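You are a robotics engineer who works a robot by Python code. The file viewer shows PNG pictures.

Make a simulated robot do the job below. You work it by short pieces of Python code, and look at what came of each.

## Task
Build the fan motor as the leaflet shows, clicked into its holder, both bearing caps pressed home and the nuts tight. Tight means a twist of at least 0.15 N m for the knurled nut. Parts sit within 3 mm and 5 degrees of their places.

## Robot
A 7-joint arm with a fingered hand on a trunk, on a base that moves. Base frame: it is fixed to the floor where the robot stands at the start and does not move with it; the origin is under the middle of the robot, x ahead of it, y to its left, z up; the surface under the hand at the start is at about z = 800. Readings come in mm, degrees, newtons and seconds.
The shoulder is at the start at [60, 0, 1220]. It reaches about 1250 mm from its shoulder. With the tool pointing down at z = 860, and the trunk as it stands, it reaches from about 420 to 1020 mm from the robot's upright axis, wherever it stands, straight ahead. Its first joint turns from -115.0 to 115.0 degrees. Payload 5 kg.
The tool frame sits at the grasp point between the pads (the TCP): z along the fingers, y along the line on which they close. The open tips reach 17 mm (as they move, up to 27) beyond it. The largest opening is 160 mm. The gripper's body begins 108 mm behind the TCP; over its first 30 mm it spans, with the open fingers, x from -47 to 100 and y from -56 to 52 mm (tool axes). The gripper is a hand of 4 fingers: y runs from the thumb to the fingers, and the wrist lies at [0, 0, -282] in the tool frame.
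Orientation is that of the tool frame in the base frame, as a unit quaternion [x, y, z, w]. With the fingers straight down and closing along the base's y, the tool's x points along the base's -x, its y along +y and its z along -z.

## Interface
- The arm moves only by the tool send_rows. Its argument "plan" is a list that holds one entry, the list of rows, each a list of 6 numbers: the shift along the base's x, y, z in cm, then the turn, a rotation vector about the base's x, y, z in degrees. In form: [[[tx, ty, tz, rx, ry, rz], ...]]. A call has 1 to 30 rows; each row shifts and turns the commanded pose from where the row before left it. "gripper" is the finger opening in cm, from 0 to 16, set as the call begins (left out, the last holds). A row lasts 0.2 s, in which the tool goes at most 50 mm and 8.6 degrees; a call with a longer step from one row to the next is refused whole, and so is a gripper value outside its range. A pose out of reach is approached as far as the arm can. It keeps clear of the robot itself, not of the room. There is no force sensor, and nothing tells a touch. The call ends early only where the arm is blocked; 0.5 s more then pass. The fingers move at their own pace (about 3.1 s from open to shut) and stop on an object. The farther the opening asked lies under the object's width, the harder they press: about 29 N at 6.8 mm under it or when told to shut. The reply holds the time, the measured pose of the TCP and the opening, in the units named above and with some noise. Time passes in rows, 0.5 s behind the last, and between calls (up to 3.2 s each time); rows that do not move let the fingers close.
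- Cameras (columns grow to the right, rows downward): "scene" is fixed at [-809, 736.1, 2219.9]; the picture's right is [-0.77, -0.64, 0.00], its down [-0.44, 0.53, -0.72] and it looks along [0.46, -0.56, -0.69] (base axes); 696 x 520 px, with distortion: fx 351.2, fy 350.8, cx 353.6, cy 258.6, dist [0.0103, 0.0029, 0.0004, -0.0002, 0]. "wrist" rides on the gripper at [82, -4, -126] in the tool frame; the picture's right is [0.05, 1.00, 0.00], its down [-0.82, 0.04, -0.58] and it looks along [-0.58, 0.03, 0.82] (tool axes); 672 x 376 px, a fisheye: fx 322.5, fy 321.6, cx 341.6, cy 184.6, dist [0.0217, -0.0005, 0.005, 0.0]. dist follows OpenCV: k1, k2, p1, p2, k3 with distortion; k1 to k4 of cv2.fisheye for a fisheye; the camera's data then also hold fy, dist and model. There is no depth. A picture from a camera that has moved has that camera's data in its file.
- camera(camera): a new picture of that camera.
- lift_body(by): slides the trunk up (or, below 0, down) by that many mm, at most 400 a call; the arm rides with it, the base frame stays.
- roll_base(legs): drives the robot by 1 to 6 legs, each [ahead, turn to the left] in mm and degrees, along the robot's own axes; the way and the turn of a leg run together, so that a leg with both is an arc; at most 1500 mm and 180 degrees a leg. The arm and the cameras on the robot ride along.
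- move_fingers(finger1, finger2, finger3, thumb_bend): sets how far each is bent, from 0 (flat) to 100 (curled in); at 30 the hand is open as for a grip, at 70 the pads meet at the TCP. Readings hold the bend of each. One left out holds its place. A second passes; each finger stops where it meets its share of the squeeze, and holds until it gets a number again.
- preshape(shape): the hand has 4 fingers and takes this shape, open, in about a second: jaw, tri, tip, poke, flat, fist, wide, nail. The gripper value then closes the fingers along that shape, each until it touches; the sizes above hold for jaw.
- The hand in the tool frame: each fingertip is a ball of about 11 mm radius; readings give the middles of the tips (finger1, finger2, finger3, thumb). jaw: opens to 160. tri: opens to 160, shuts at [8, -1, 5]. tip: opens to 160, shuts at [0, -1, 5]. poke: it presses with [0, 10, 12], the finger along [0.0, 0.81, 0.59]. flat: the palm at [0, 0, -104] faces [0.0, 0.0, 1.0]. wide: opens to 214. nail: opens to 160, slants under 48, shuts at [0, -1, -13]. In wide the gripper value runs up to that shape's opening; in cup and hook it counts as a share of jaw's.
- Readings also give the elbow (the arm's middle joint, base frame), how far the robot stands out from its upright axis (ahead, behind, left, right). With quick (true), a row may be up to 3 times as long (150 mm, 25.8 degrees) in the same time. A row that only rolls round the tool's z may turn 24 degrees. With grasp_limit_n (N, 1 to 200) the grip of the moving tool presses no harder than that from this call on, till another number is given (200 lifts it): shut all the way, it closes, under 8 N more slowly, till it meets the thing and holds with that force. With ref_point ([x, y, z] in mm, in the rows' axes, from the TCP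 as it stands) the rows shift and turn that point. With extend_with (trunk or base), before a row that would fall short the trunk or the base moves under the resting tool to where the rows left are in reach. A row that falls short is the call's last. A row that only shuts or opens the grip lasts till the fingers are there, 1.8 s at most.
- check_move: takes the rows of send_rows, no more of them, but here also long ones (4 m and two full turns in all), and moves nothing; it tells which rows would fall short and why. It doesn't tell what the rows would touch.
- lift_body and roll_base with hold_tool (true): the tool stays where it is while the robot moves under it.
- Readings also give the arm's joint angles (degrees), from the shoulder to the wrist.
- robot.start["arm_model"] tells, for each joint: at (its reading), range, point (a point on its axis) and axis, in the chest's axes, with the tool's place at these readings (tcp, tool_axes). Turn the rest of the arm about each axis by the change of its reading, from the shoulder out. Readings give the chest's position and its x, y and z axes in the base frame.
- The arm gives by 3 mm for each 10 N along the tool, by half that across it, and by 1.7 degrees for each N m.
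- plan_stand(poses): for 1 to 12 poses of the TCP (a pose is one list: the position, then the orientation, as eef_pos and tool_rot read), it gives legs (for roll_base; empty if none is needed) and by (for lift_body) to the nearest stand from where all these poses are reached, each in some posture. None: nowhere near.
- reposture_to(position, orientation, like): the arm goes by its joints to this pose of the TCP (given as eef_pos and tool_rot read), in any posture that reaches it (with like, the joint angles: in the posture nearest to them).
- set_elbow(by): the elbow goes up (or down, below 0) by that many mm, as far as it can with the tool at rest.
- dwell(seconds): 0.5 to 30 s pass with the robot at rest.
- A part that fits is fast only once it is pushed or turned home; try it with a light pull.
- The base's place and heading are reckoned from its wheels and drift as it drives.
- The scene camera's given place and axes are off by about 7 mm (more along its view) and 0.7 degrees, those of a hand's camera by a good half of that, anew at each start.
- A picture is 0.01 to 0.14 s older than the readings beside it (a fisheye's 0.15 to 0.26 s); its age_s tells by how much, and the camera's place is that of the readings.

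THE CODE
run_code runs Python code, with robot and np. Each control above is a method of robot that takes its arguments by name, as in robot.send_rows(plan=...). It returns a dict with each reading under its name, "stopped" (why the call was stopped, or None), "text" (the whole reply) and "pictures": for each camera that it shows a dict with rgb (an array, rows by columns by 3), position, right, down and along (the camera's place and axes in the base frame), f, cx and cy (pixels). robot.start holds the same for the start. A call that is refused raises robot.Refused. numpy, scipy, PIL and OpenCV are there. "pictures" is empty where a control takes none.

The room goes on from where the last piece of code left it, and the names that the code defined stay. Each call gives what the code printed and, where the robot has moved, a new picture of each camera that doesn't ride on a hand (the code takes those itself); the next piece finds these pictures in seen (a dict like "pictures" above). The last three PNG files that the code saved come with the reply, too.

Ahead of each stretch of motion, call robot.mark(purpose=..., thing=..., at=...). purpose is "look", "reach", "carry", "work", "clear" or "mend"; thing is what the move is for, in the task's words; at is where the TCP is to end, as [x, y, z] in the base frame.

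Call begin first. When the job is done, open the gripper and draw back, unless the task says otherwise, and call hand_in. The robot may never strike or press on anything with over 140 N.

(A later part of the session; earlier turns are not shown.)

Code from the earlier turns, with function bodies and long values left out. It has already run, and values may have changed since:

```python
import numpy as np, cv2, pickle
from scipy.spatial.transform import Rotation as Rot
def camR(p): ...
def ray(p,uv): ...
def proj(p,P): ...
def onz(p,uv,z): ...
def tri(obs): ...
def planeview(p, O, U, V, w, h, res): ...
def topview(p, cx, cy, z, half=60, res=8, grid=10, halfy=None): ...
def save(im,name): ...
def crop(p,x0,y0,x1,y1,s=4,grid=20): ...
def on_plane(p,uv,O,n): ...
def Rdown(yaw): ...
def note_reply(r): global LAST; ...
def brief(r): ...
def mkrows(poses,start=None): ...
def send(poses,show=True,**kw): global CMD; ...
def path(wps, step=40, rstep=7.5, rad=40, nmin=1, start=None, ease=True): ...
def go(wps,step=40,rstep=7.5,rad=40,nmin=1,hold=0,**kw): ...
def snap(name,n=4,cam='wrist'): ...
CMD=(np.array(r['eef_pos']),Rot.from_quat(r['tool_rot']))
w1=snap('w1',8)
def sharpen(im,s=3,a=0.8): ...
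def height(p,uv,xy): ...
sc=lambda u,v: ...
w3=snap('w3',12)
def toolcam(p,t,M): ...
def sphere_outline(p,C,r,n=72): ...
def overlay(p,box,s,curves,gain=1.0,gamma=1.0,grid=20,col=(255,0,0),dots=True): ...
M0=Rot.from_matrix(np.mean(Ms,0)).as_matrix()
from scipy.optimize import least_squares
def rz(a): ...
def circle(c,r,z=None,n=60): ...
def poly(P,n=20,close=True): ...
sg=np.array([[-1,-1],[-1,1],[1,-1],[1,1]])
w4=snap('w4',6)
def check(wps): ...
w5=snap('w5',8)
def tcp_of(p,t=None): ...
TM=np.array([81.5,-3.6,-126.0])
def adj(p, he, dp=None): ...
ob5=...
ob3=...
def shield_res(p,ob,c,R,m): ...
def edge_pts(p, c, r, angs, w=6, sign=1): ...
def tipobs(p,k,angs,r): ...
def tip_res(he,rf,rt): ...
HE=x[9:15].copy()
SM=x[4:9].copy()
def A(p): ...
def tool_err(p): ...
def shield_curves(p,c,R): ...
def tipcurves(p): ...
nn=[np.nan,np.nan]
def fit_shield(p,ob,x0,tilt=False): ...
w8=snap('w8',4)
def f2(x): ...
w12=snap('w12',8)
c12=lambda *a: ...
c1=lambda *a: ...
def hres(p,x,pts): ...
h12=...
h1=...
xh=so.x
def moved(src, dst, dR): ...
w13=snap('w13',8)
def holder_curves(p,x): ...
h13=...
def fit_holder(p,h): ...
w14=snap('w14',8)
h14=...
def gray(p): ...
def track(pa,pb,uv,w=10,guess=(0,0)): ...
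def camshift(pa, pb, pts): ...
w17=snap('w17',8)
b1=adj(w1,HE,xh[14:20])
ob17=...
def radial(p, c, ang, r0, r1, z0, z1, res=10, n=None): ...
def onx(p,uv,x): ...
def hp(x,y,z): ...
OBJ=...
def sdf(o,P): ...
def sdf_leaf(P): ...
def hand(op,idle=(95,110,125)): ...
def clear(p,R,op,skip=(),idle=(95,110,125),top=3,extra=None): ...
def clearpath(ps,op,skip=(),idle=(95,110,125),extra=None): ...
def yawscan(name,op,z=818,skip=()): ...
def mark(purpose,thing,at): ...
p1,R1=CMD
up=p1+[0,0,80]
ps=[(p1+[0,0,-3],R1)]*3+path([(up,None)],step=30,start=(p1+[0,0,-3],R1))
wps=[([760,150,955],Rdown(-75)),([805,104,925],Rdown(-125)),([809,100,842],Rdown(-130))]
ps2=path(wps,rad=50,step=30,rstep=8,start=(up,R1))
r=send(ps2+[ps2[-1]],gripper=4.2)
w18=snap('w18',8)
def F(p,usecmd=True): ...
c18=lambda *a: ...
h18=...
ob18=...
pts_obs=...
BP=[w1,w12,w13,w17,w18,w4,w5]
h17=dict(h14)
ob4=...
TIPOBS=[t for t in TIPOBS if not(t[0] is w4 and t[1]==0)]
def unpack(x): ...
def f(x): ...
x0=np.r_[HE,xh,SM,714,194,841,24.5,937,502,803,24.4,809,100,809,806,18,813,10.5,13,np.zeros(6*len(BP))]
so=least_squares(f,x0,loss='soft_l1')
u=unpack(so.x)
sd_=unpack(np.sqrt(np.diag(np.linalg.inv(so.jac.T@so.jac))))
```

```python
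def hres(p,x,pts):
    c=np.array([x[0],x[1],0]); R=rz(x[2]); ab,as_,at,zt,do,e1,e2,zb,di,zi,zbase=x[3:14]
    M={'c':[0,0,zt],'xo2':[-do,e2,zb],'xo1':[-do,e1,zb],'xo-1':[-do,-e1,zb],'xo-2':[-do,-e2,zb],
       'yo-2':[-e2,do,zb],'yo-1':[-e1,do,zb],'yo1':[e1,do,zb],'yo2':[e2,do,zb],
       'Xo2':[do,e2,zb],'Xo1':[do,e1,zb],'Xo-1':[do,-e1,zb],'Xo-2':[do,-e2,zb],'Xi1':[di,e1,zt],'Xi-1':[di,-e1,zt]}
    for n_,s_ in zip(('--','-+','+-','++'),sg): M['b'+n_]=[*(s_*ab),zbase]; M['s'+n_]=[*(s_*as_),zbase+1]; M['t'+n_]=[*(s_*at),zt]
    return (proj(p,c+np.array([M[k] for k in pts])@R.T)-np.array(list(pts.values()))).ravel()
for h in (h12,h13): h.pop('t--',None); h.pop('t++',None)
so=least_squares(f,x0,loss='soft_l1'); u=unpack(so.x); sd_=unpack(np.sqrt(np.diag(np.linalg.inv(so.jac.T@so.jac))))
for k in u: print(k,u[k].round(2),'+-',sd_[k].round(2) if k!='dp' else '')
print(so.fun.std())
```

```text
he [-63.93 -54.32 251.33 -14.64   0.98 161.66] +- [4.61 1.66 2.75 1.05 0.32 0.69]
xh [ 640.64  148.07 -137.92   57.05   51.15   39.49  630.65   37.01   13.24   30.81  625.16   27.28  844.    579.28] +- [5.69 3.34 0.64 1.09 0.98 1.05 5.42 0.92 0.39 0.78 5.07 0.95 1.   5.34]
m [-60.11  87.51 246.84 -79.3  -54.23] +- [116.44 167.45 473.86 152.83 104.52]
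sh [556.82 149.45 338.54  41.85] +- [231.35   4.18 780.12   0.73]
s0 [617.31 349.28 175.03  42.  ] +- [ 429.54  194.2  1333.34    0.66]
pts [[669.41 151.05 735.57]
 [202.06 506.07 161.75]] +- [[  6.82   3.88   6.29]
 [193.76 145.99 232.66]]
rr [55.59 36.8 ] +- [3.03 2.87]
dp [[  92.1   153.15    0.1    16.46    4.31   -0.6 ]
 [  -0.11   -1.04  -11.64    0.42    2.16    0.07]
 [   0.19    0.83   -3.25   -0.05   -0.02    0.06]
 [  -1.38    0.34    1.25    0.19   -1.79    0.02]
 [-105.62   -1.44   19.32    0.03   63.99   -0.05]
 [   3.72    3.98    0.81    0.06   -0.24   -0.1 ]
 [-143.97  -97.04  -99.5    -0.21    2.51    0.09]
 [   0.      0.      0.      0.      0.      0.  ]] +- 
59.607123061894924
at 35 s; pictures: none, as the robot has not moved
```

```python
x0=np.r_[HE,xh[:14],SM,714,194,841,24.5,937,502,803,24.4,809,100,809,806,18,813,10.5,13,np.zeros(6*len(BP))]
so=least_squares(f,x0,loss='soft_l1'); u=unpack(so.x); sd_=unpack(np.sqrt(np.diag(np.linalg.inv(so.jac.T@so.jac))))
for k in u: print(k,u[k].round(2),'+-',sd_[k].round(2) if k!='dp' else '')
print(so.fun.std())
```

```text
he [ 1.32 -1.35 -0.17 -0.4  -0.7  -0.19] +- [0.42 0.81 0.91 0.07 0.1  0.24]
xh [713.09 193.85  24.53  69.04  62.02  52.44 839.72  51.21  18.76  42.59 848.71  43.97 844.   811.41] +- [0.69 0.73 0.25 0.32 0.29 0.3  1.25 0.24 0.14 0.23 1.19 0.73 1.   1.29]
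m [31.99 24.41 82.29 33.41 22.78] +- [0.16 0.26 0.42 0.2  0.16]
sh [713.2  193.84 844.13  24.71] +- [0.69 0.73 1.2  0.27]
s0 [935.96 502.1  804.01  24.41] +- [0.93 0.8  1.43 0.28]
pts [[810.62 101.48 809.76]
 [806.51  19.76 813.12]] +- [[0.97 0.82 1.32]
 [1.09 1.06 1.34]]
rr [ 9.69 13.07] +- [0.5  0.57]
dp [[-0.29  1.43 -0.25  0.04  0.1   0.05]
 [ 0.26  0.51 -0.13 -0.02 -0.    0.  ]
 [-0.51  0.14  0.51 -0.02  0.01  0.26]
 [-0.18 -0.73  0.17  0.03  0.03  0.02]
 [ 1.26 -2.17 -0.23 -0.08  0.   -0.14]
 [ 0.39  0.4  -0.12  0.05 -0.02 -0.02]
 [-0.39 -0.4   0.12 -0.03 -0.03  0.03]] +- 
0.7967770198538638
at 35 s; pictures: none, as the robot has not moved
```

```python
HE=u['he'].copy(); SM=u['m'].copy(); XH=u['xh'].copy(); HC=u['sh'][:2].copy(); ZP=844.0; HY=24.6
BAP={p['name']:adj(F(p),HE,d) for p,d in zip(BP,u['dp'])}
h5=r'''
from scipy.ndimage import map_coordinates, gaussian_filter1d
from scipy.optimize import least_squares
def A(p): return adj(F(p),HE)
def TC(p):  # picture with the camera in the tool frame
    return toolcam(p,TM+HE[:3],Rot.from_rotvec(HE[3:6],degrees=True).as_matrix()@M0)
def toolpose(a):  # tool pose that goes with an adjusted picture
    t=TC(a); Rt=camR(a)@camR(t).T; return a['position']-Rt@t['position'],Rot.from_matrix(Rt)
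def arc(p,c,r,a0,a1,n=None,axis=None):
    # angles: 0 = toward the camera (top of the picture), 90 = left in the picture, 180 = far side
    c=np.array(c,float); ax=np.array([0,0,1.]) if axis is None else np.array(axis,float)/np.linalg.norm(axis)
    e1=-np.array(p['down'])-np.array(p['along']); e1=e1-ax*(e1@ax); e1/=np.linalg.norm(e1); e2=np.cross(ax,e1)
    if e2@np.array(p['right'])>0: e2=-e2
    th=np.radians(np.linspace(a0,a1,n or max(4,int(abs(a1-a0)/6))))
    return c+r*(np.cos(th)[:,None]*e1+np.sin(th)[:,None]*e2)
def edgefit(p,model,x0,ws=(3,2,1.5),prior=None,minc=4,show=True,pol=None,chan=None):
    # model(x) -> list of 3D polylines; pol: per curve 0 (any), or +1/-1 (brighter outward / inward of an arc)
    x=np.array(x0,float); img=np.sqrt(np.clip(p['rgb'],0,255)*255).astype(np.float32)
    if chan is not None: img=(img@np.array(chan,np.float32))[...,None]
    for w in ws:
        E=[];Nn=[];W=[]
        for ci,P in enumerate(model(x)):
            q=proj(p,P); t=np.gradient(q,axis=0); n=np.stack([t[:,1],-t[:,0]],1); n/=np.linalg.norm(n,axis=1)[:,None]
            mid=len(q)//2
            if n[mid]@(q[mid]-q.mean(0))<0: n=-n
            s=np.arange(-w-1,w+1.01,.1); Q=q[:,None]+s[None,:,None]*n[:,None]
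            v=np.stack([map_coordinates(img[...,k],[Q[...,1],Q[...,0]],order=1,mode='nearest') for k in range(img.shape[2])],2)
            g=gaussian_filter1d(v,6,axis=1,order=1)*10
            m=np.linalg.norm(g,axis=2) if(pol is None or pol[ci]==0) else g.sum(2)/np.sqrt(g.shape[2])*pol[ci]
            m=m[:,10:-10]; k=m.argmax(1); mm=m.max(1); ok=(k>0)&(k<m.shape[1]-1)&(mm>minc)
            E.append(q+s[10:-10][k][:,None]*n); Nn.append(n); W.append(ok*1.)
        Ea,Na,Wa=np.vstack(E),np.vstack(Nn),np.concatenate(W)
        def f(y):
            r=((proj(p,np.vstack(model(y)))-Ea)*Na).sum(1)*Wa/.3
            return r if prior is None else np.r_[r,prior(y)]
        so=least_squares(f,x,loss='cauchy'); x=so.x
    res=so.fun[:len(Wa)]*.3
    if show:
        try: sd=np.sqrt(np.diag(np.linalg.inv(so.jac.T@so.jac)))
        except Exception: sd=0*x
        print('fit',x.round(2),'sd',sd.round(2),'used %d/%d rms %.2f'%(Wa.sum(),len(Wa),np.sqrt((res**2).sum()/max(Wa.sum(),1))))
    return x
def showfit(p,curves,s=8,m=12,gamma=.8,extra=(),gain=1):
    cs=[proj(p,c) for c in curves]; al=np.vstack(cs); lo=np.floor(al.min(0)-m); hi=np.ceil(al.max(0)+m)
    return overlay(p,(lo[0],lo[1],hi[0],hi[1]),s,cs+list(extra),gamma=gamma,grid=10,gain=gain)
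def hs(ims):
    h=max(i.shape[0] for i in ims); return np.hstack([np.pad(i,((0,h-i.shape[0]),(0,4),(0,0))) for i in ims])
def ring_curves(p,c,ro,ri,h,axis=(0,0,1),top=((-180,180),),inner=((-180,180),),bot=((-60,60),),ibot=((130,230),)):
    ax=np.array(axis,float); ax/=np.linalg.norm(ax); c=np.array(c,float)
    return [arc(p,c,ro,*a,axis=ax) for a in top]+[arc(p,c,ri,*a,axis=ax) for a in inner]+[arc(p,c-ax*h,ro,*a,axis=ax) for a in bot]+[arc(p,c-ax*h,ri,*a,axis=ax) for a in ibot]
'''
open('h5.py','w').write(h5); exec(h5)
for k in list(OBJ):
    if k[:4] in('stud','post'):
        q=hp(*(32*sg[int(k[4])]),0); OBJ[k]=(q[0],q[1],OBJ[k][2],800,927 if k[0]=='s' else 869)
OBJ['hblock']=(*HC,53,53,HY,800,849); OBJ['hbase']=(*HC,69,69,HY,800,811)
b=BAP['w18']; md=lambda x:ring_curves(b,[x[0],x[1],810],x[2],x[3],x[4])
xf=edgefit(b,md,[810.6,101.5,13,8,10]); save(showfit(b,md(xf),10),'a.png')
e,Rt=toolpose(b); print(e,'in tool',Rt.inv().apply([xf[0],xf[1],810]-e),(Rt*Rdown(-130).inv()).as_rotvec(degrees=True))
```

```text
fit [810.59 101.45  12.85   7.97   9.33] sd [0.03 0.04 0.03 0.04 0.15] used 156/156 rms 0.39
[809.46202686  99.20887427 841.24006652] in tool [ 2.40706041 -0.51256086 31.24376647] [0.12205928 0.05030629 0.01866366]
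at 35 s; pictures: a.png
```

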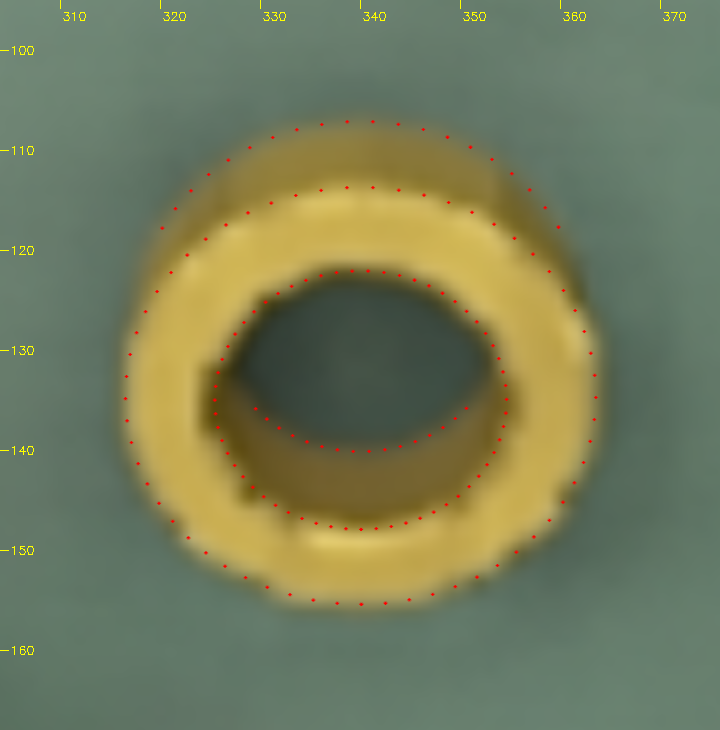

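```python
p1=CMD[0]+CMD[1].apply([2.4,0,23.4])
r=go([(p1,None)],step=9)
w19=snap('w19',4)
r=send([CMD],gripper=0,grasp_limit_n=7); print(r['fingertips'],r['bend'])
w20=snap('w20',6)
save(hs([overlay(A(w),(230,100,450,240),3,tipcurves(w),gamma=.8) for w in (w19,w20)]),'a.png')
```

```text
t 36.4 pos [811.7, 102.8, 819.0] err [1.2 1.  0.4] rerr [ 0.26 -0.01  0.16] grip 43.4 stop None q [23.1, 52.3, -21.3, 107.4, 38.8, 27.8, 8.9]
t 37.1 pos [811.5, 103.3, 819.0] err [1.  1.5 0.4] rerr [0.31 0.15 0.16] grip 32.8 stop None q [23.1, 52.3, -21.3, 107.4, 38.8, 27.9, 8.9]
[[29.5, 125.0, -14.2], [-0.2, 26.2, 6.1], [-29.4, 121.5, -12.4], [-0.4, -28.0, 3.8]] [1.0, 63.0, 3.0, 62.0]
at 37 s; pictures: scene, a.png
```

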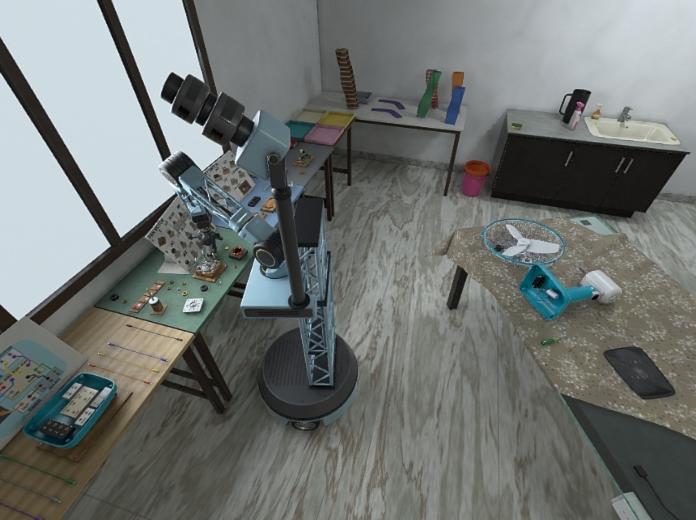

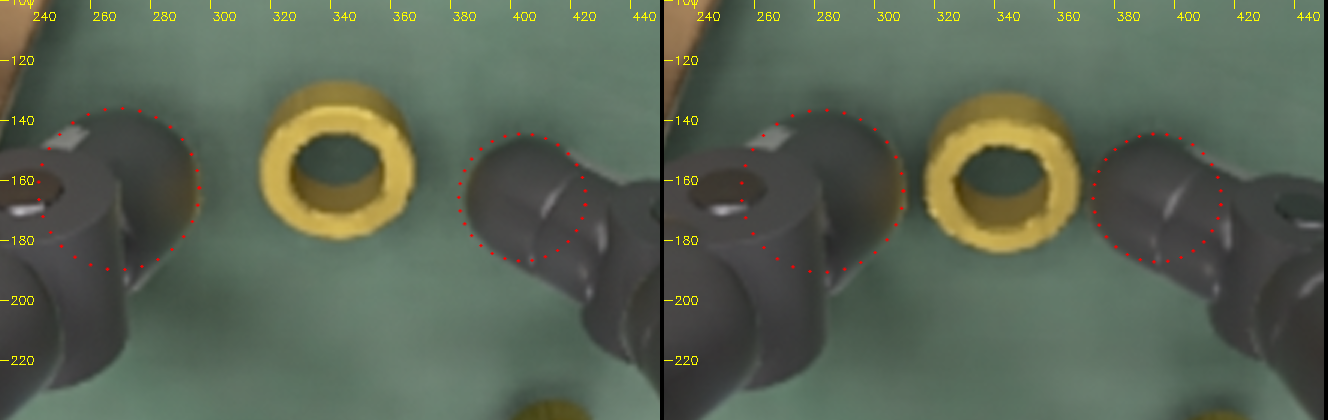

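```python
r=send([CMD]*4); print(r['fingertips'],r['bend'])
w20=snap('w20',6)
def ring_in_tool(p,ro,ri,h,x0,ws=(4,2,1.5),tilt=.01,**kw):
    t=TC(p); md=lambda x:ring_curves(t,x[:3],ro,ri,h,axis=(np.radians(x[3]),np.radians(x[4]),-1),**kw)
    x=edgefit(t,md,list(x0)+[0,0],ws,prior=lambda y:y[3:]/tilt); return x,showfit(t,md(x),8,25,extra=tipcurves(p))
HELD=dict(top=((-60,60),(120,240)),bot=((-50,50),))
x,im=ring_in_tool(w20,12.85,7.97,9.4,[0,0,8],tilt=3,**HELD); save(im,'a.png')
```

```text
t 38.8 pos [811.7, 103.1, 818.7] err [1.2 1.3 0.1] rerr [0.31 0.15 0.16] grip 23.2 stop None q [23.2, 52.3, -21.3, 107.4, 38.8, 27.8, 8.8]
[[30.4, 104.9, 0.1], [0.0, 18.4, 5.4], [-30.5, 105.8, 0.0], [-0.7, -22.7, 3.1]] [19.0, 66.0, 16.0, 64.0]
fit [-1.01 -0.56  8.28  0.21  0.65] sd [0.26 0.06 0.45 0.33 0.45] used 126/132 rms 0.59
at 39 s; pictures: scene, a.png
```

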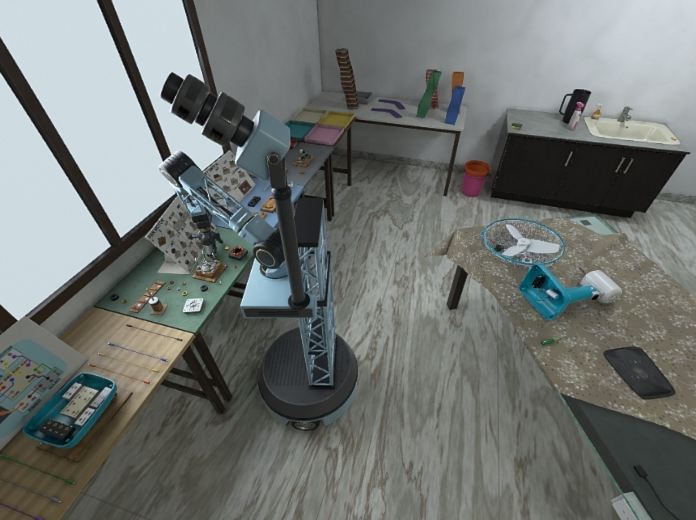

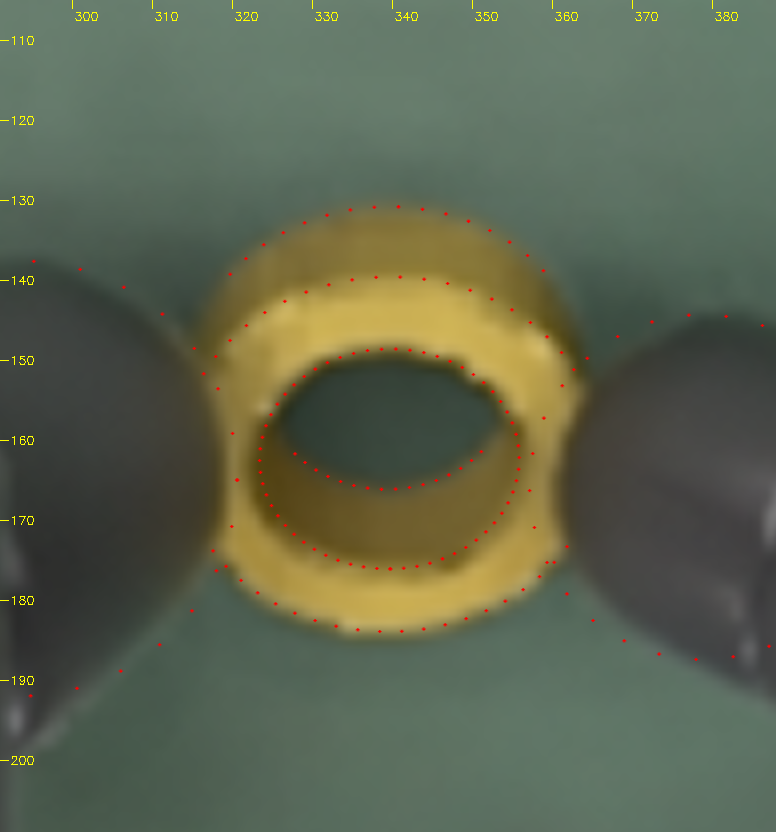

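```python
mark('carry','felt ring',[*HC,865])
p1,R1=CMD
r=send([(p1+[0,0,d],R1) for d in (5,13,22,30,30)]); print(r['fingertips'],r['bend'])
w21=snap('w21',6)
x,im=ring_in_tool(w21,12.85,7.97,9.4,[-1,-.5,8],tilt=5,**HELD); save(im,'a.png')
```

```text
t 40.2 pos [811.7, 102.6, 847.9] err [ 1.2  0.8 -0.7] rerr [ 0.26 -0.01  0.16] grip 23.2 stop None q [21.9, 49.6, -23.0, 108.1, 37.3, 29.9, 10.1]
[[29.8, 95.1, 5.1], [0.0, 18.4, 5.4], [-29.9, 101.8, 2.1], [-0.7, -22.7, 3.1]] [26.0, 66.0, 19.0, 64.0]
fit [-1.02 -0.67  8.55  0.61  0.14] sd [0.23 0.05 0.41 0.31 0.53] used 128/132 rms 0.48
at 40 s; pictures: scene, a.png
```

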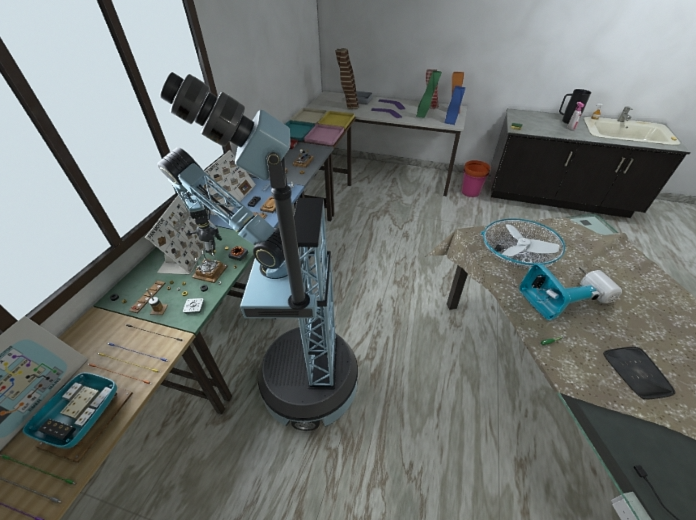

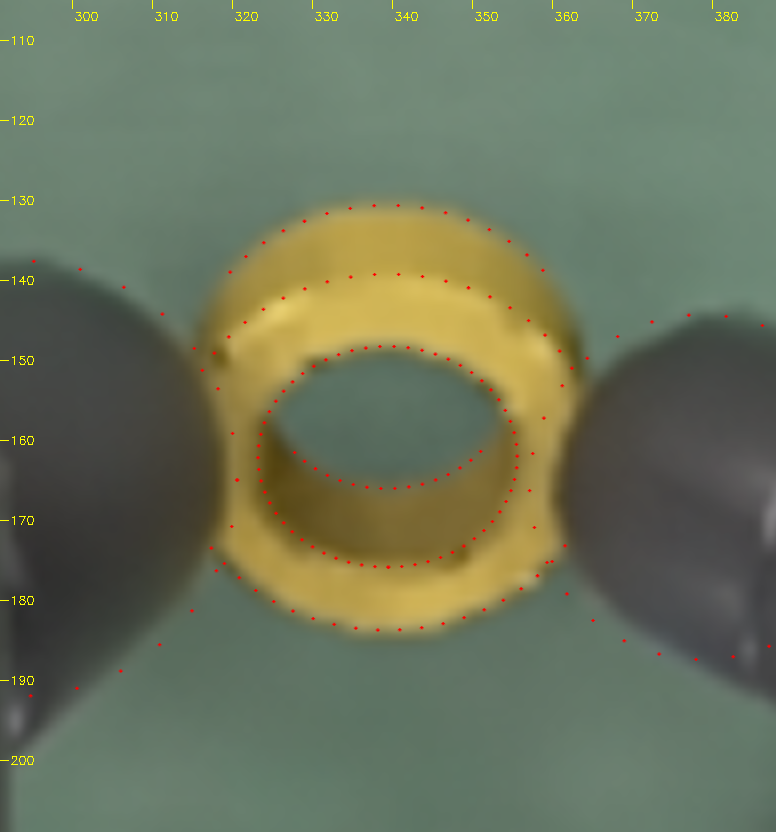

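```python
Rp=Rdown(HY-180); off=np.array([-1,-.65,17.8])
def over(z,off,R,xy=None): return np.r_[HC if xy is None else xy,z]-R.apply(off)
wps=[([795,112,945],Rdown(-142)),(over(945,off,Rp),Rp),(over(ZP+7+8,off,Rp),None)]
ps=path(wps,rad=35,step=30); print(clearpath(ps,23,skip=('feltA',),idle=(95,105)))
r=send(ps+[ps[-1]]*2)
w22=snap('w22',8); print(tool_err(w22))
a=A(w22); c=np.r_[HC,ZP]
save(overlay(a,(200,20,480,260),4.5,[proj(a,circle(c,13.5,ZP+7)),proj(a,circle(c,40,ZP+7))],gamma=.9),'a.png')
```

```text
[(10.8, 'hblock'), (12.7, 'stud3'), (13.3, 'post3'), (13.7, 'stud2'), (14.6, 'stud1')]
t 42.9 pos [715.4, 194.9, 875.9] err [ 1.   1.2 -0.9] rerr [-0.25  0.06  0.11] grip 23.2 stop None q [6.0, 43.4, -28.2, 121.4, 46.0, 26.5, 36.0]
(array([ 0.5018379 ,  1.07443558, -0.7015691 ]), array([-0.33991068,  0.21654837,  0.08685425]))
at 43 s; pictures: scene, a.png
```

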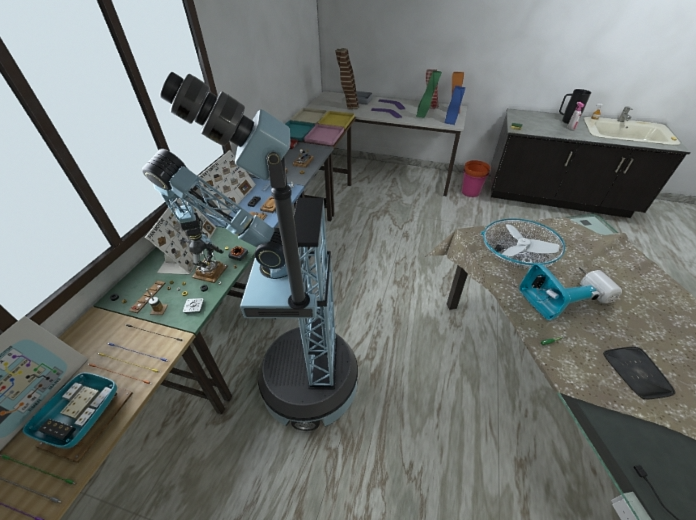

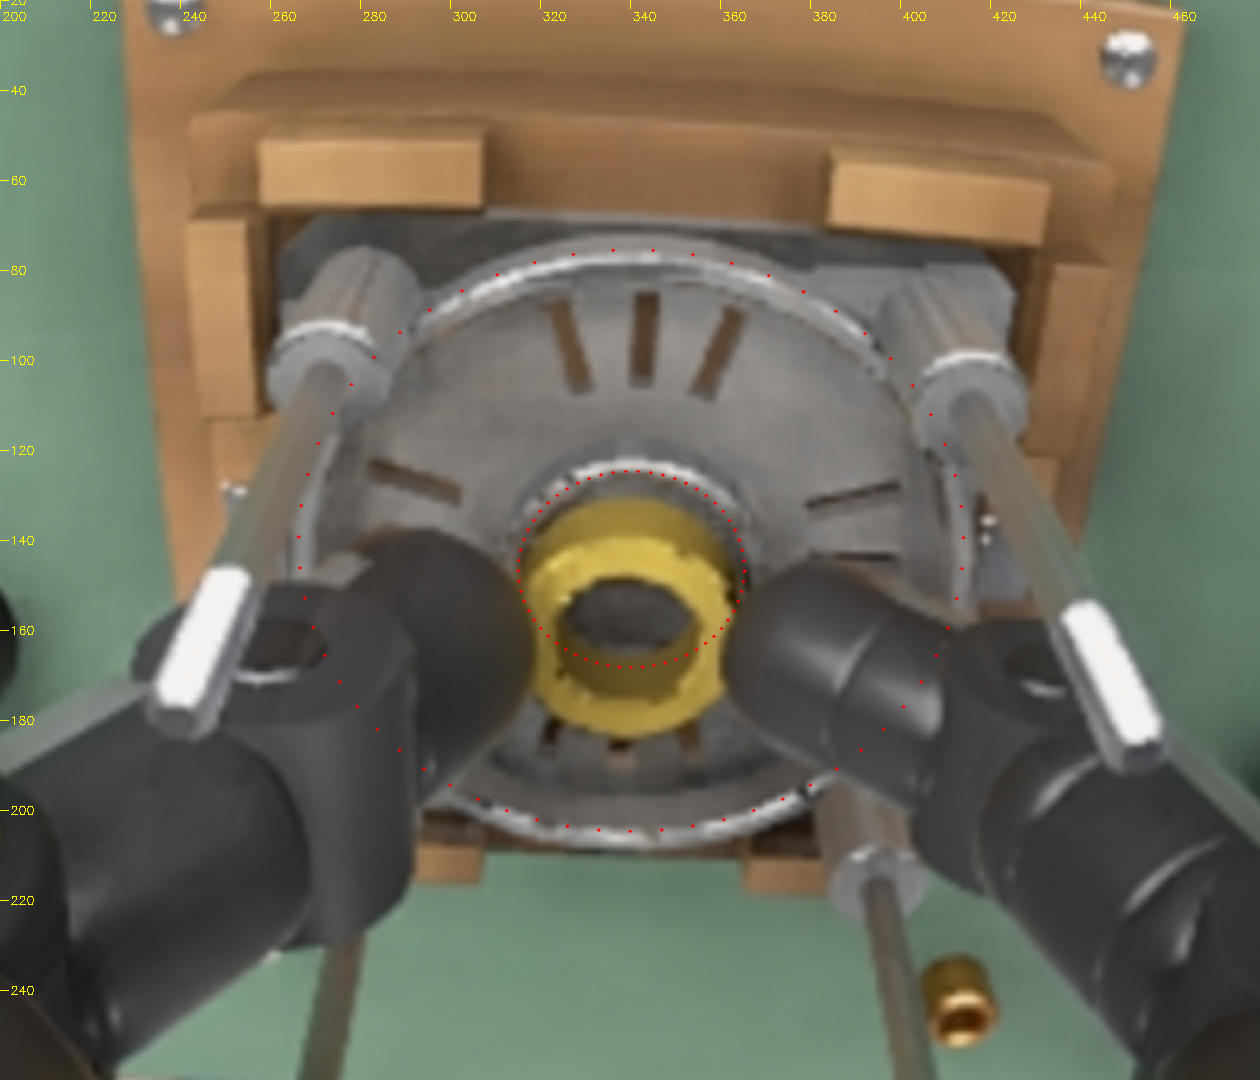

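```python
h6=r'''
def feat(k):
    ab,as_,at,zt,do,e1,e2,zb,di,zi,zbase=XH[3:14]; a,hp_,hs_,ro,ri=SM
    M={'xo2':[-do,e2,zb],'xo1':[-do,e1,zb],'xo-1':[-do,-e1,zb],'xo-2':[-do,-e2,zb],'Xo2':[do,e2,zb],'Xo1':[do,e1,zb],'Xo-1':[do,-e1,zb],'Xo-2':[do,-e2,zb],
       'yo-2':[-e2,do,zb],'yo-1':[-e1,do,zb],'yo1':[e1,do,zb],'yo2':[e2,do,zb],'Yo-2':[-e2,-do,zb],'Yo-1':[-e1,-do,zb],'Yo1':[e1,-do,zb],'Yo2':[e2,-do,zb]}
    for n_,s_ in zip(('--','-+','+-','++'),sg):
        M['b'+n_]=[*(s_*ab),zbase]; M['s'+n_]=[*(s_*as_),zbase+1]; M['t'+n_]=[*(s_*at),zt]; M['p'+n_]=[*(s_*a),ZP+hp_]; M['u'+n_]=[*(s_*a),ZP+hs_]
    for n_,s_ in zip(('-x','+y','-y','+x'),([-1,0],[0,1],[0,-1],[1,0])):
        M['so'+n_]=[s_[0]*ro,s_[1]*ro,ZP]; M['si'+n_]=[s_[0]*ri,s_[1]*ri,ZP]
    M.update(XF); return hp(*M[k])
def loc(p,obs,sig=.5):
    a=A(p); P=np.array([feat(k) for k in obs]); uv=np.array(list(obs.values()),float)
    def mv(d):
        q=dict(a); e,Rt=toolpose(a); D=Rot.from_rotvec(d[3:],degrees=True).as_matrix()
        q['position']=e+d[:3]+D@(a['position']-e); q['right'],q['down'],q['along']=(D@camR(a)).T; return q
    so=least_squares(lambda d:np.r_[(proj(mv(d),P)-uv).ravel()/sig,d[:3]/2.5,d[3:]/.2],np.zeros(6),loss='soft_l1')
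    print('loc',so.x.round(2),'res',dict(zip(obs,(so.fun[:-6]*sig).reshape(-1,2).round(1).tolist())))
    p['obs']=obs; p['loc']=mv(so.x); return p['loc']
def retrack(pa,pb,w=7):
    # carry the picked features of picture a over to picture b
    a=pa['loc']; b0=A(pb); o={}; Aa=A(pa)
    for k,uv in pa['obs'].items():
        g=proj(b0,feat(k))[0]-proj(Aa,feat(k))[0]
        try:
            q,cc=track(pa,pb,uv,w,g)
            if cc>.85 and np.linalg.norm(q-uv-g)<6: o[k]=q
        except Exception as e: pass
    return loc(pb,o)
def held(l,off):
    e,Rt=toolpose(l); q=e+Rt.apply(off); ax=Rt.apply([0,0,-1])
    print('held point',q.round(2),'from axis',(q[:2]-HC).round(2),'in holder axes',((q-np.r_[HC,0])@rz(HY))[:2].round(2),'tilt',np.degrees(ax[:2]).round(2)); return q
'''
XF={}
open('h6.py','w').write(h6); exec(h6)
c_=lambda *a:np.array(a,float)/4.5+[200,20]
l=loc(w22,{'p++':c_(327,372),'p+-':c_(972,405),'p--':c_(877,884),'u++':c_(176,717),'u+-':c_(1139,750),'so+x':c_(647,293),'si+x':c_(642,386),'s+-':c_(1129,60),'Xo2':c_(259,139),'Xo1':c_(485,140),'Xo-1':c_(832,163),'Xo-2':c_(1049,183),'xo1':c_(482,881),'xo-1':c_(746,891)})
x,im=ring_in_tool(w22,12.85,7.97,9.4,[-1,-.5,8],tilt=5,**HELD)
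q=held(l,off)
save(hs([im,showfit(l,[circle(c,13.5,ZP+7),circle(c,15.5,ZP+7),circle(c,15.5,ZP)],8)]),'a.png')
```

```text
loc [ 0.47  0.47 -0.4  -0.05  0.07 -0.07] res {'p++': [0.0, 0.7], 'p+-': [-0.6, 0.3], 'p--': [-0.1, 0.1], 'u++': [-0.0, -1.2], 'u+-': [0.2, -0.1], 'so+x': [0.3, 0.1], 'si+x': [0.2, -1.4], 's+-': [0.2, -0.8], 'Xo2': [-0.3, 0.7], 'Xo1': [-1.1, 0.7], 'Xo-1': [0.9, -0.1], 'Xo-2': [0.5, 0.4], 'xo1': [-0.3, -0.1], 'xo-1': [-0.2, -0.2]}
fit [-1.62 -0.75  9.84  0.64 -1.29] sd [0.21 0.04 0.36 0.34 0.48] used 120/132 rms 0.37
held point [714.17 195.07 858.01] from axis [0.98 1.22] in holder axes [1.4 0.7] tilt [0.21 0.34]
at 43 s; pictures: a.png
```

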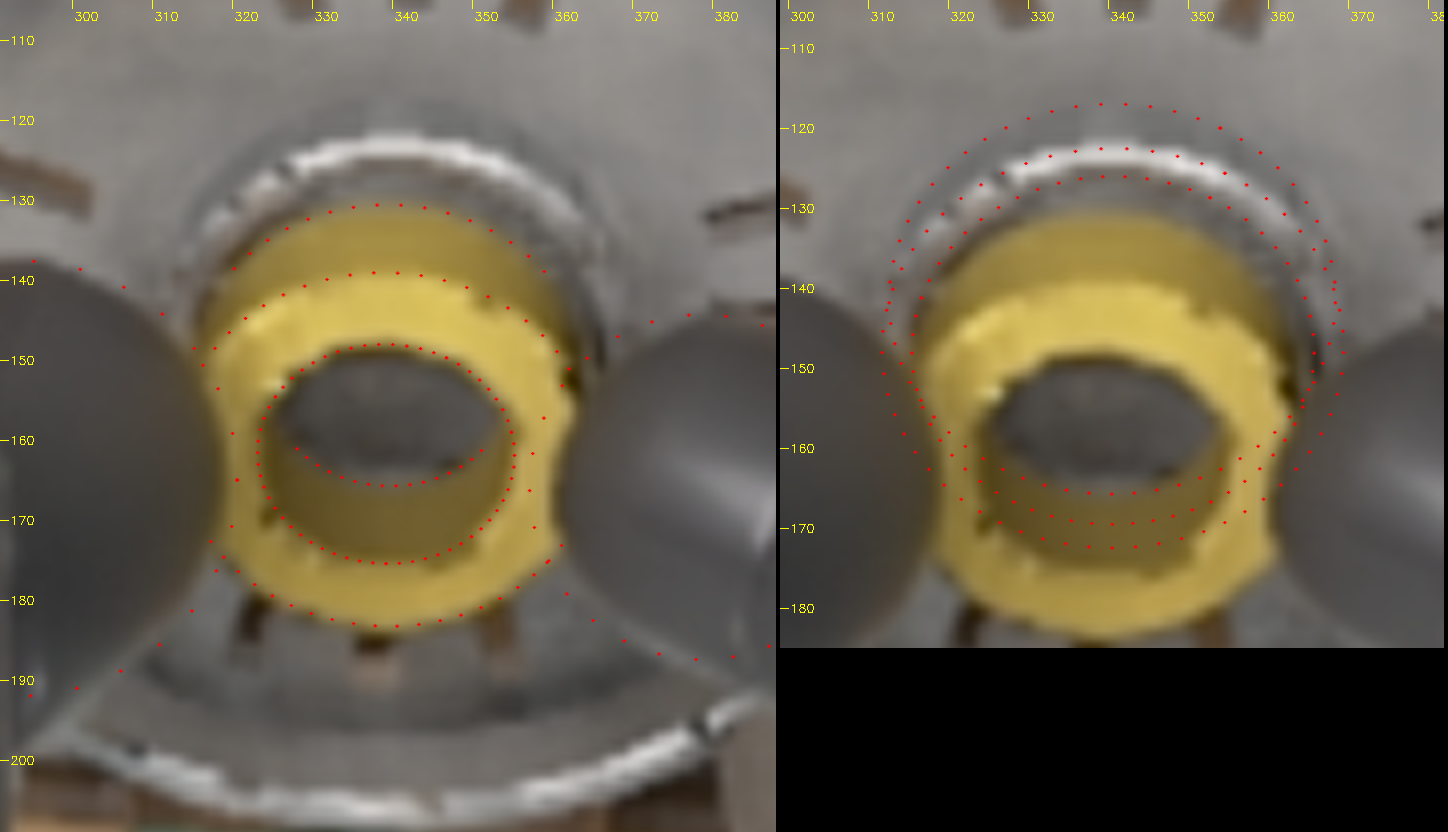

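```python
p1=CMD[0]+np.r_[HC,ZP+7+1.3]-q
r=send([((p1+CMD[0])/2,CMD[1]),(p1,CMD[1]),(p1,CMD[1]),(p1,CMD[1])])
w23=snap('w23',8); l=retrack(w22,w23); q=held(l,off)
save(showfit(l,[circle(c,13.5,ZP+7),circle(c,15.5,ZP+7)],12,15),'a.png')
```

```text
t 43.9 pos [714.4, 192.9, 870.3] err [ 1.   0.5 -0.8] rerr [-0.27  0.18  0.11] grip 23.2 stop None q [6.7, 43.7, -27.5, 121.5, 46.6, 25.7, 35.3]
loc [-0.49  1.21  0.27  0.02  0.02 -0.03] res {'p++': [-0.0, 0.9], 'p+-': [-0.4, 0.2], 'p--': [-0.4, -1.0], 'u++': [0.2, -0.7], 'u+-': [0.1, 0.0], 'so+x': [0.4, -0.4], 'si+x': [0.1, -1.6], 's+-': [0.4, -1.1], 'Xo2': [-0.7, 0.6], 'Xo1': [-1.2, 0.7], 'Xo-1': [0.8, 0.1], 'Xo-2': [0.7, 0.1], 'xo1': [0.1, 0.1], 'xo-1': [-1.3, 0.7]}
held point [712.41 194.34 852.69] from axis [-0.78  0.5 ] in holder axes [-0.5   0.78] tilt [0.21 0.27]
at 44 s; pictures: scene, a.png
```

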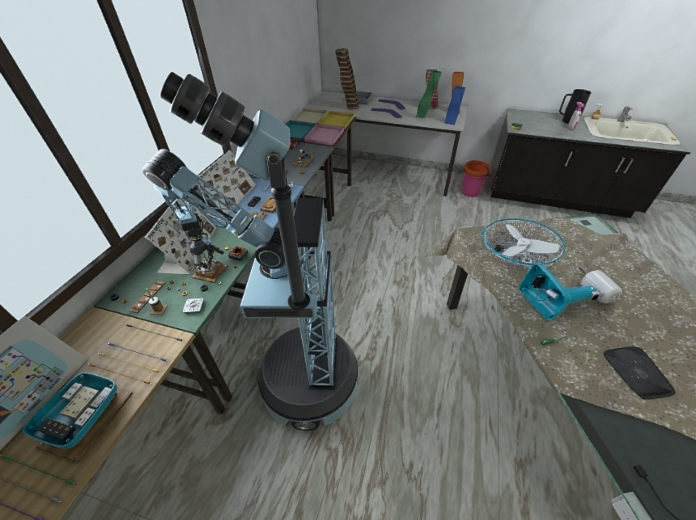

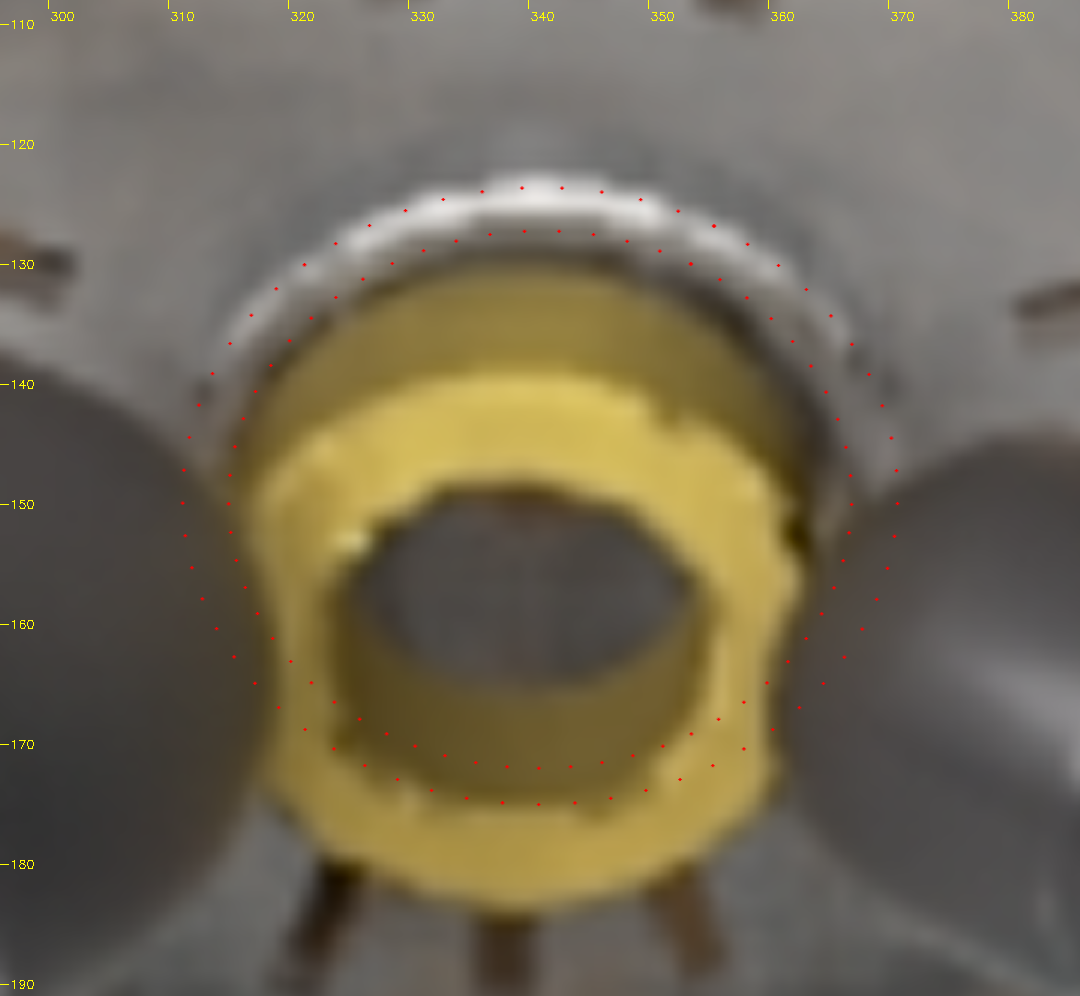

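```python
p1=CMD[0]+[.75,-.5,0]; R1=CMD[1]
r=send([(p1+[0,0,-d],R1) for d in (.4,2.4,4.6,4.6,4.6)])
w24=snap('w24',8); l=retrack(w23,w24); q=held(l,off)
x,im=ring_in_tool(w24,12.85,7.97,9.4,[-1,-.5,8],tilt=5,top=((-60,60),(120,240)),bot=())
save(showfit(l,[circle(c,13.5,ZP+7),circle(c,15.5,ZP+7)],12,15),'a.png')
```

```text
t 45.0 pos [714.8, 193.2, 866.2] err [ 0.7  1.3 -0.3] rerr [-0.25  0.06  0.11] grip 23.5 stop None q [7.0, 44.1, -27.1, 121.4, 46.8, 25.5, 35.1]
loc [ 0.31  0.19  0.92  0.06  0.02 -0.14] res {'p++': [0.1, 1.3], 'p+-': [-0.4, 0.5], 'p--': [-0.1, -1.0], 'u++': [0.3, -0.7], 'u+-': [-0.0, 0.1], 'so+x': [0.4, -1.7], 'si+x': [0.1, -1.1], 's+-': [0.4, -1.2], 'Xo2': [-0.4, 1.0], 'Xo1': [-1.3, 0.6], 'Xo-1': [0.9, -0.3], 'Xo-2': [0.6, 0.3], 'xo1': [-0.4, 0.3], 'xo-1': [-1.6, 0.7]}
held point [713.5  193.17 849.45] from axis [ 0.31 -0.68] in holder axes [-0.   -0.74] tilt [0.18 0.24]
fit [-1.24 -1.4   7.51 -4.7  -4.62] sd [0.41 0.06 0.7  0.31 0.45] used 112/116 rms 0.42
at 45 s; pictures: scene, a.png
```

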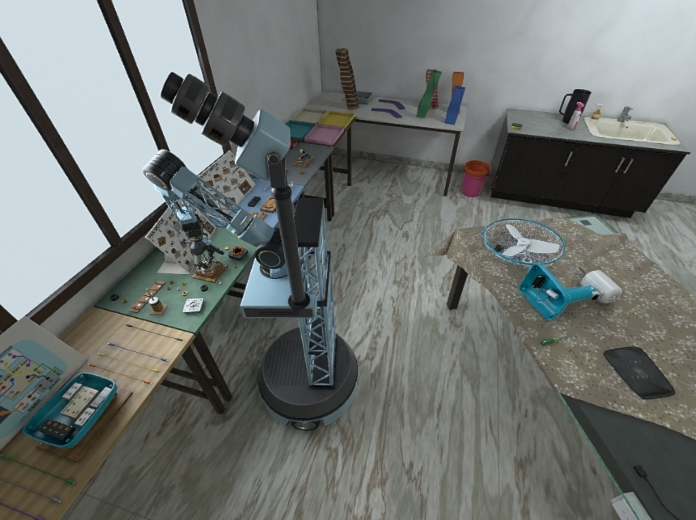

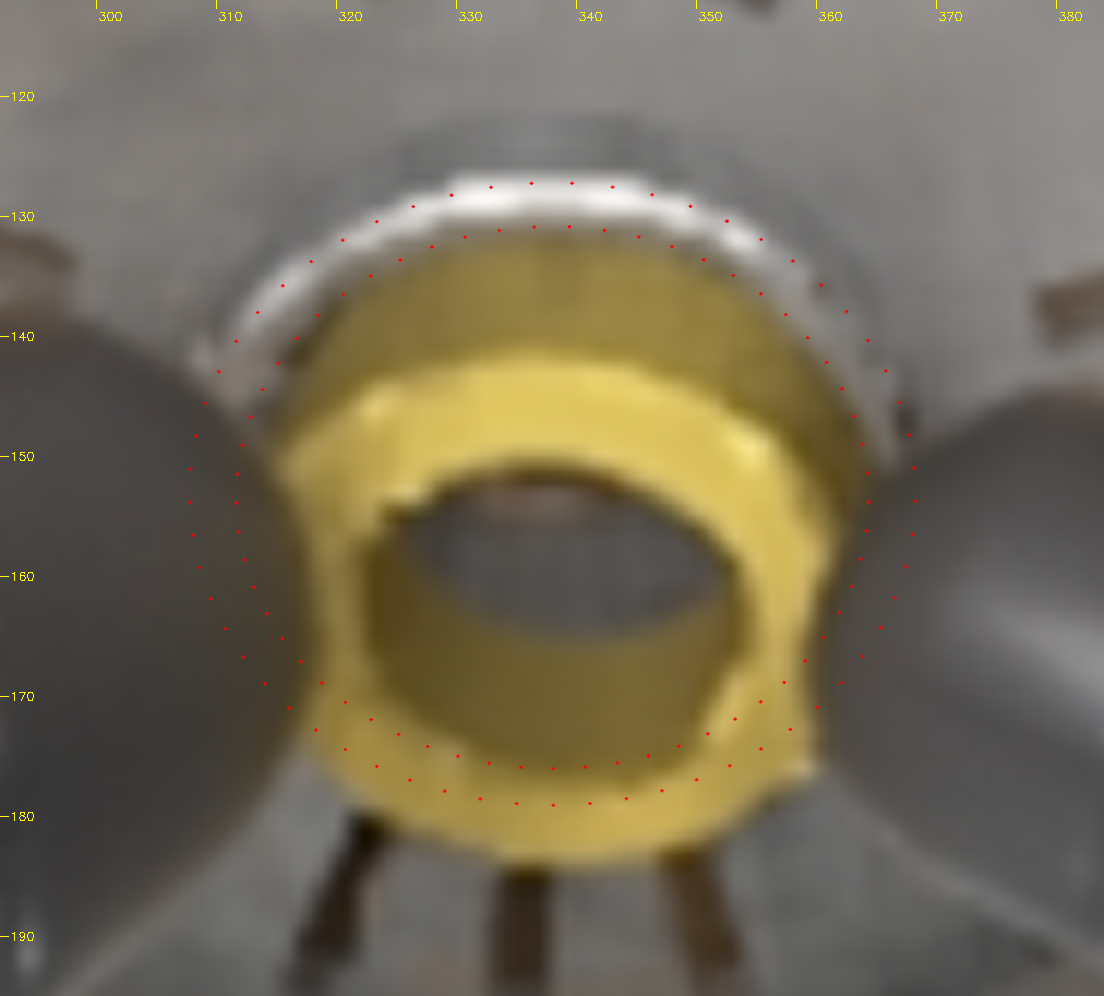

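```python
p1=CMD[0]+rz(HY)@np.array([-.3,1.0,0]); R1=CMD[1]
r=send([(p1,R1),(p1+[0,0,-.6],R1),(p1+[0,0,-.6],R1),(p1+[0,0,-.6],R1)])
w25=snap('w25',8); l=retrack(w23,w25); q=held(l,off)
x,im=ring_in_tool(w25,12.85,7.97,9.4,[-1,-.5,8],tilt=5,top=((-60,60),(120,240)),bot=())
save(showfit(l,[circle(c,13.5,ZP+7),circle(c,15.5,ZP+7)],12,15),'a.png')
```

```text
t 45.9 pos [714.5, 193.4, 865.8] err [ 1.   0.7 -0.1] rerr [-0.25  0.06  0.11] grip 23.5 stop None q [7.0, 44.1, -27.1, 121.4, 46.9, 25.4, 35.1]
loc [ 0.1   0.27  0.36  0.01 -0.02 -0.2 ] res {'p++': [-0.0, 1.4], 'p+-': [-0.4, 0.6], 'p--': [-0.1, -0.8], 'u++': [0.2, -0.7], 'u+-': [0.0, 0.0], 'so+x': [0.4, -2.1], 'si+x': [0.3, -1.9], 's+-': [0.3, -1.3], 'Xo2': [-0.4, 1.1], 'Xo1': [-1.3, 0.5], 'Xo-1': [0.9, -0.1], 'Xo-2': [0.5, 0.3], 'xo1': [-0.4, 0.0], 'xo-1': [-1.0, 0.8]}
held point [712.89 193.57 848.44] from axis [-0.31 -0.28] in holder axes [-0.4  -0.12] tilt [0.13 0.3 ]
fit [-1.2  -1.36  7.44 -9.2  -5.94] sd [0.36 0.05 0.6  0.29 0.37] used 111/116 rms 0.40
at 46 s; pictures: scene, a.png
```

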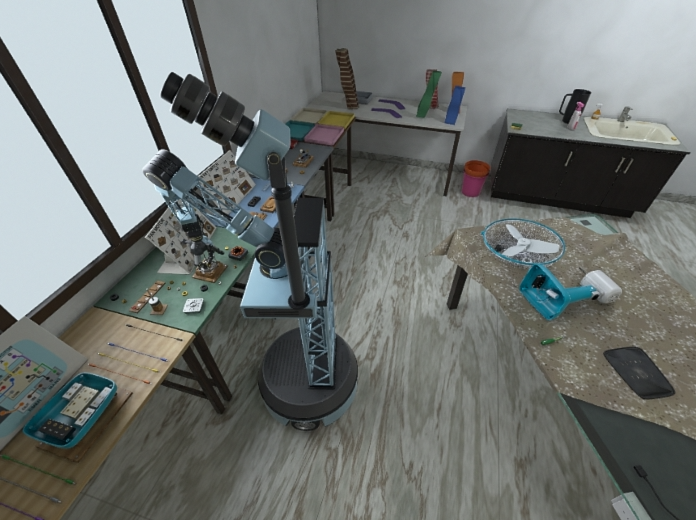

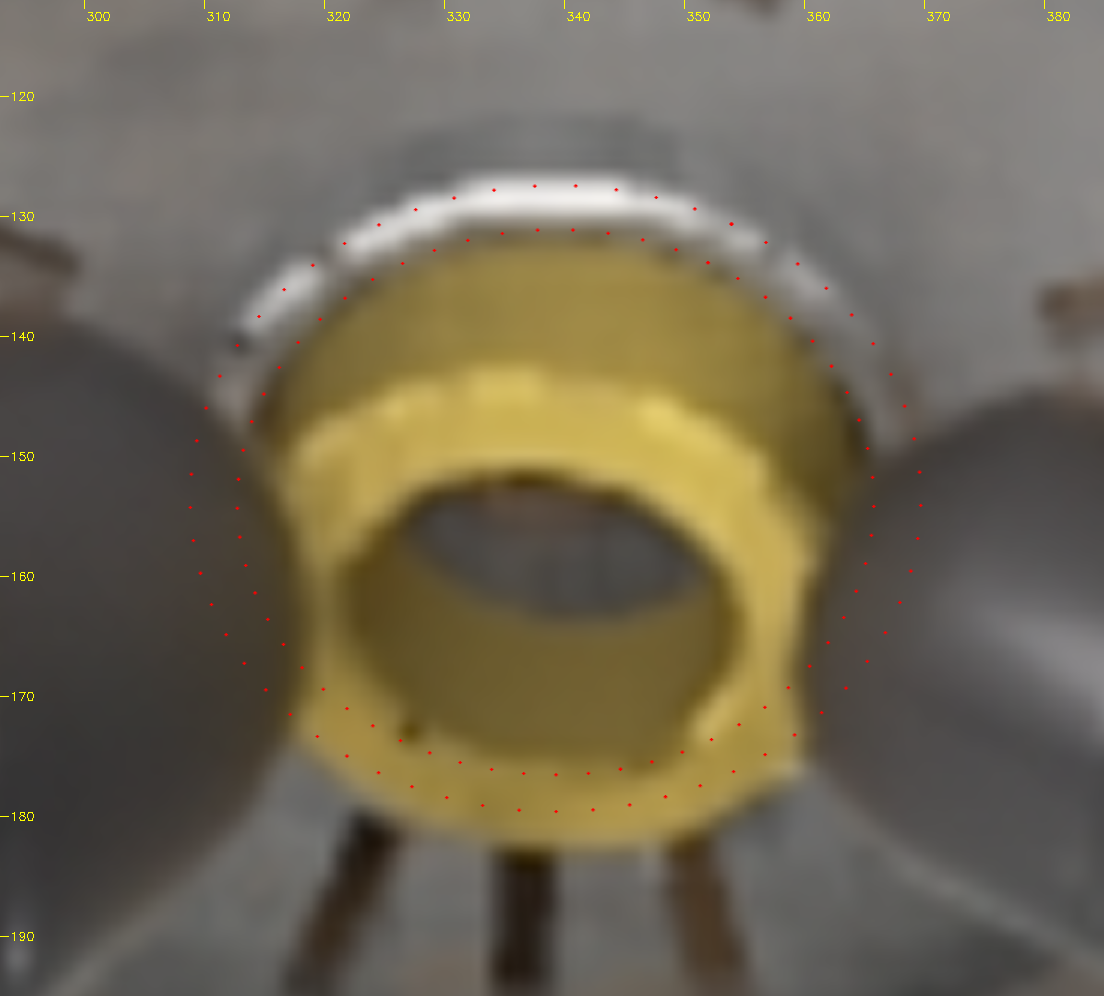

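```python
mark('mend','felt ring caught on the seat rim',CMD[0])
p0=CMD[0]; p1=p0+rz(HY)@np.array([-1.0,.55,0]); R1=CMD[1]
r=send([(p0+[0,0,1.2],R1),(p1+[0,0,1.2],R1),(p1+[0,0,1.0],R1),(p1+[0,0,-.8],R1),(p1+[0,0,-.8],R1),(p1+[0,0,-.8],R1)])
w26=snap('w26',8); l=retrack(w23,w26); q=held(l,off)
x,im=ring_in_tool(w26,12.85,7.97,9.4,[-1,-1,8],tilt=8,top=((-60,60),(120,240)),bot=())
save(showfit(l,[circle(c,13.5,ZP+7),circle(c,15.5,ZP+7)],12,15),'a.png')
```

```text
t 47.3 pos [714.6, 192.4, 865.4] err [ 2.3 -0.4  0.3] rerr [-0.36  0.04  0.11] grip 23.6 stop None q [7.0, 44.1, -27.0, 121.5, 47.0, 25.1, 35.1]
loc [ 0.31  0.34  0.77  0.03  0.   -0.09] res {'p++': [-0.0, 1.2], 'p+-': [-0.3, 0.5], 'p--': [-0.3, -0.5], 'u++': [0.2, -0.7], 'u+-': [0.1, 0.0], 'so+x': [0.5, -1.1], 'si+x': [0.1, -1.9], 's+-': [0.2, -1.3], 'Xo2': [-0.4, 1.0], 'Xo1': [-1.5, 0.4], 'Xo-1': [0.8, -0.0], 'Xo-2': [0.5, 0.3], 'xo1': [-0.4, -0.1], 'xo-1': [-0.1, 1.9]}
held point [712.75 193.65 848.02] from axis [-0.44 -0.19] in holder axes [-0.48  0.01] tilt [0.05 0.37]
fit [-1.79 -1.22  9.96 -1.04 -4.07] sd [0.32 0.04 0.55 0.31 0.4 ] used 113/116 rms 0.45
at 47 s; pictures: scene, a.png
```

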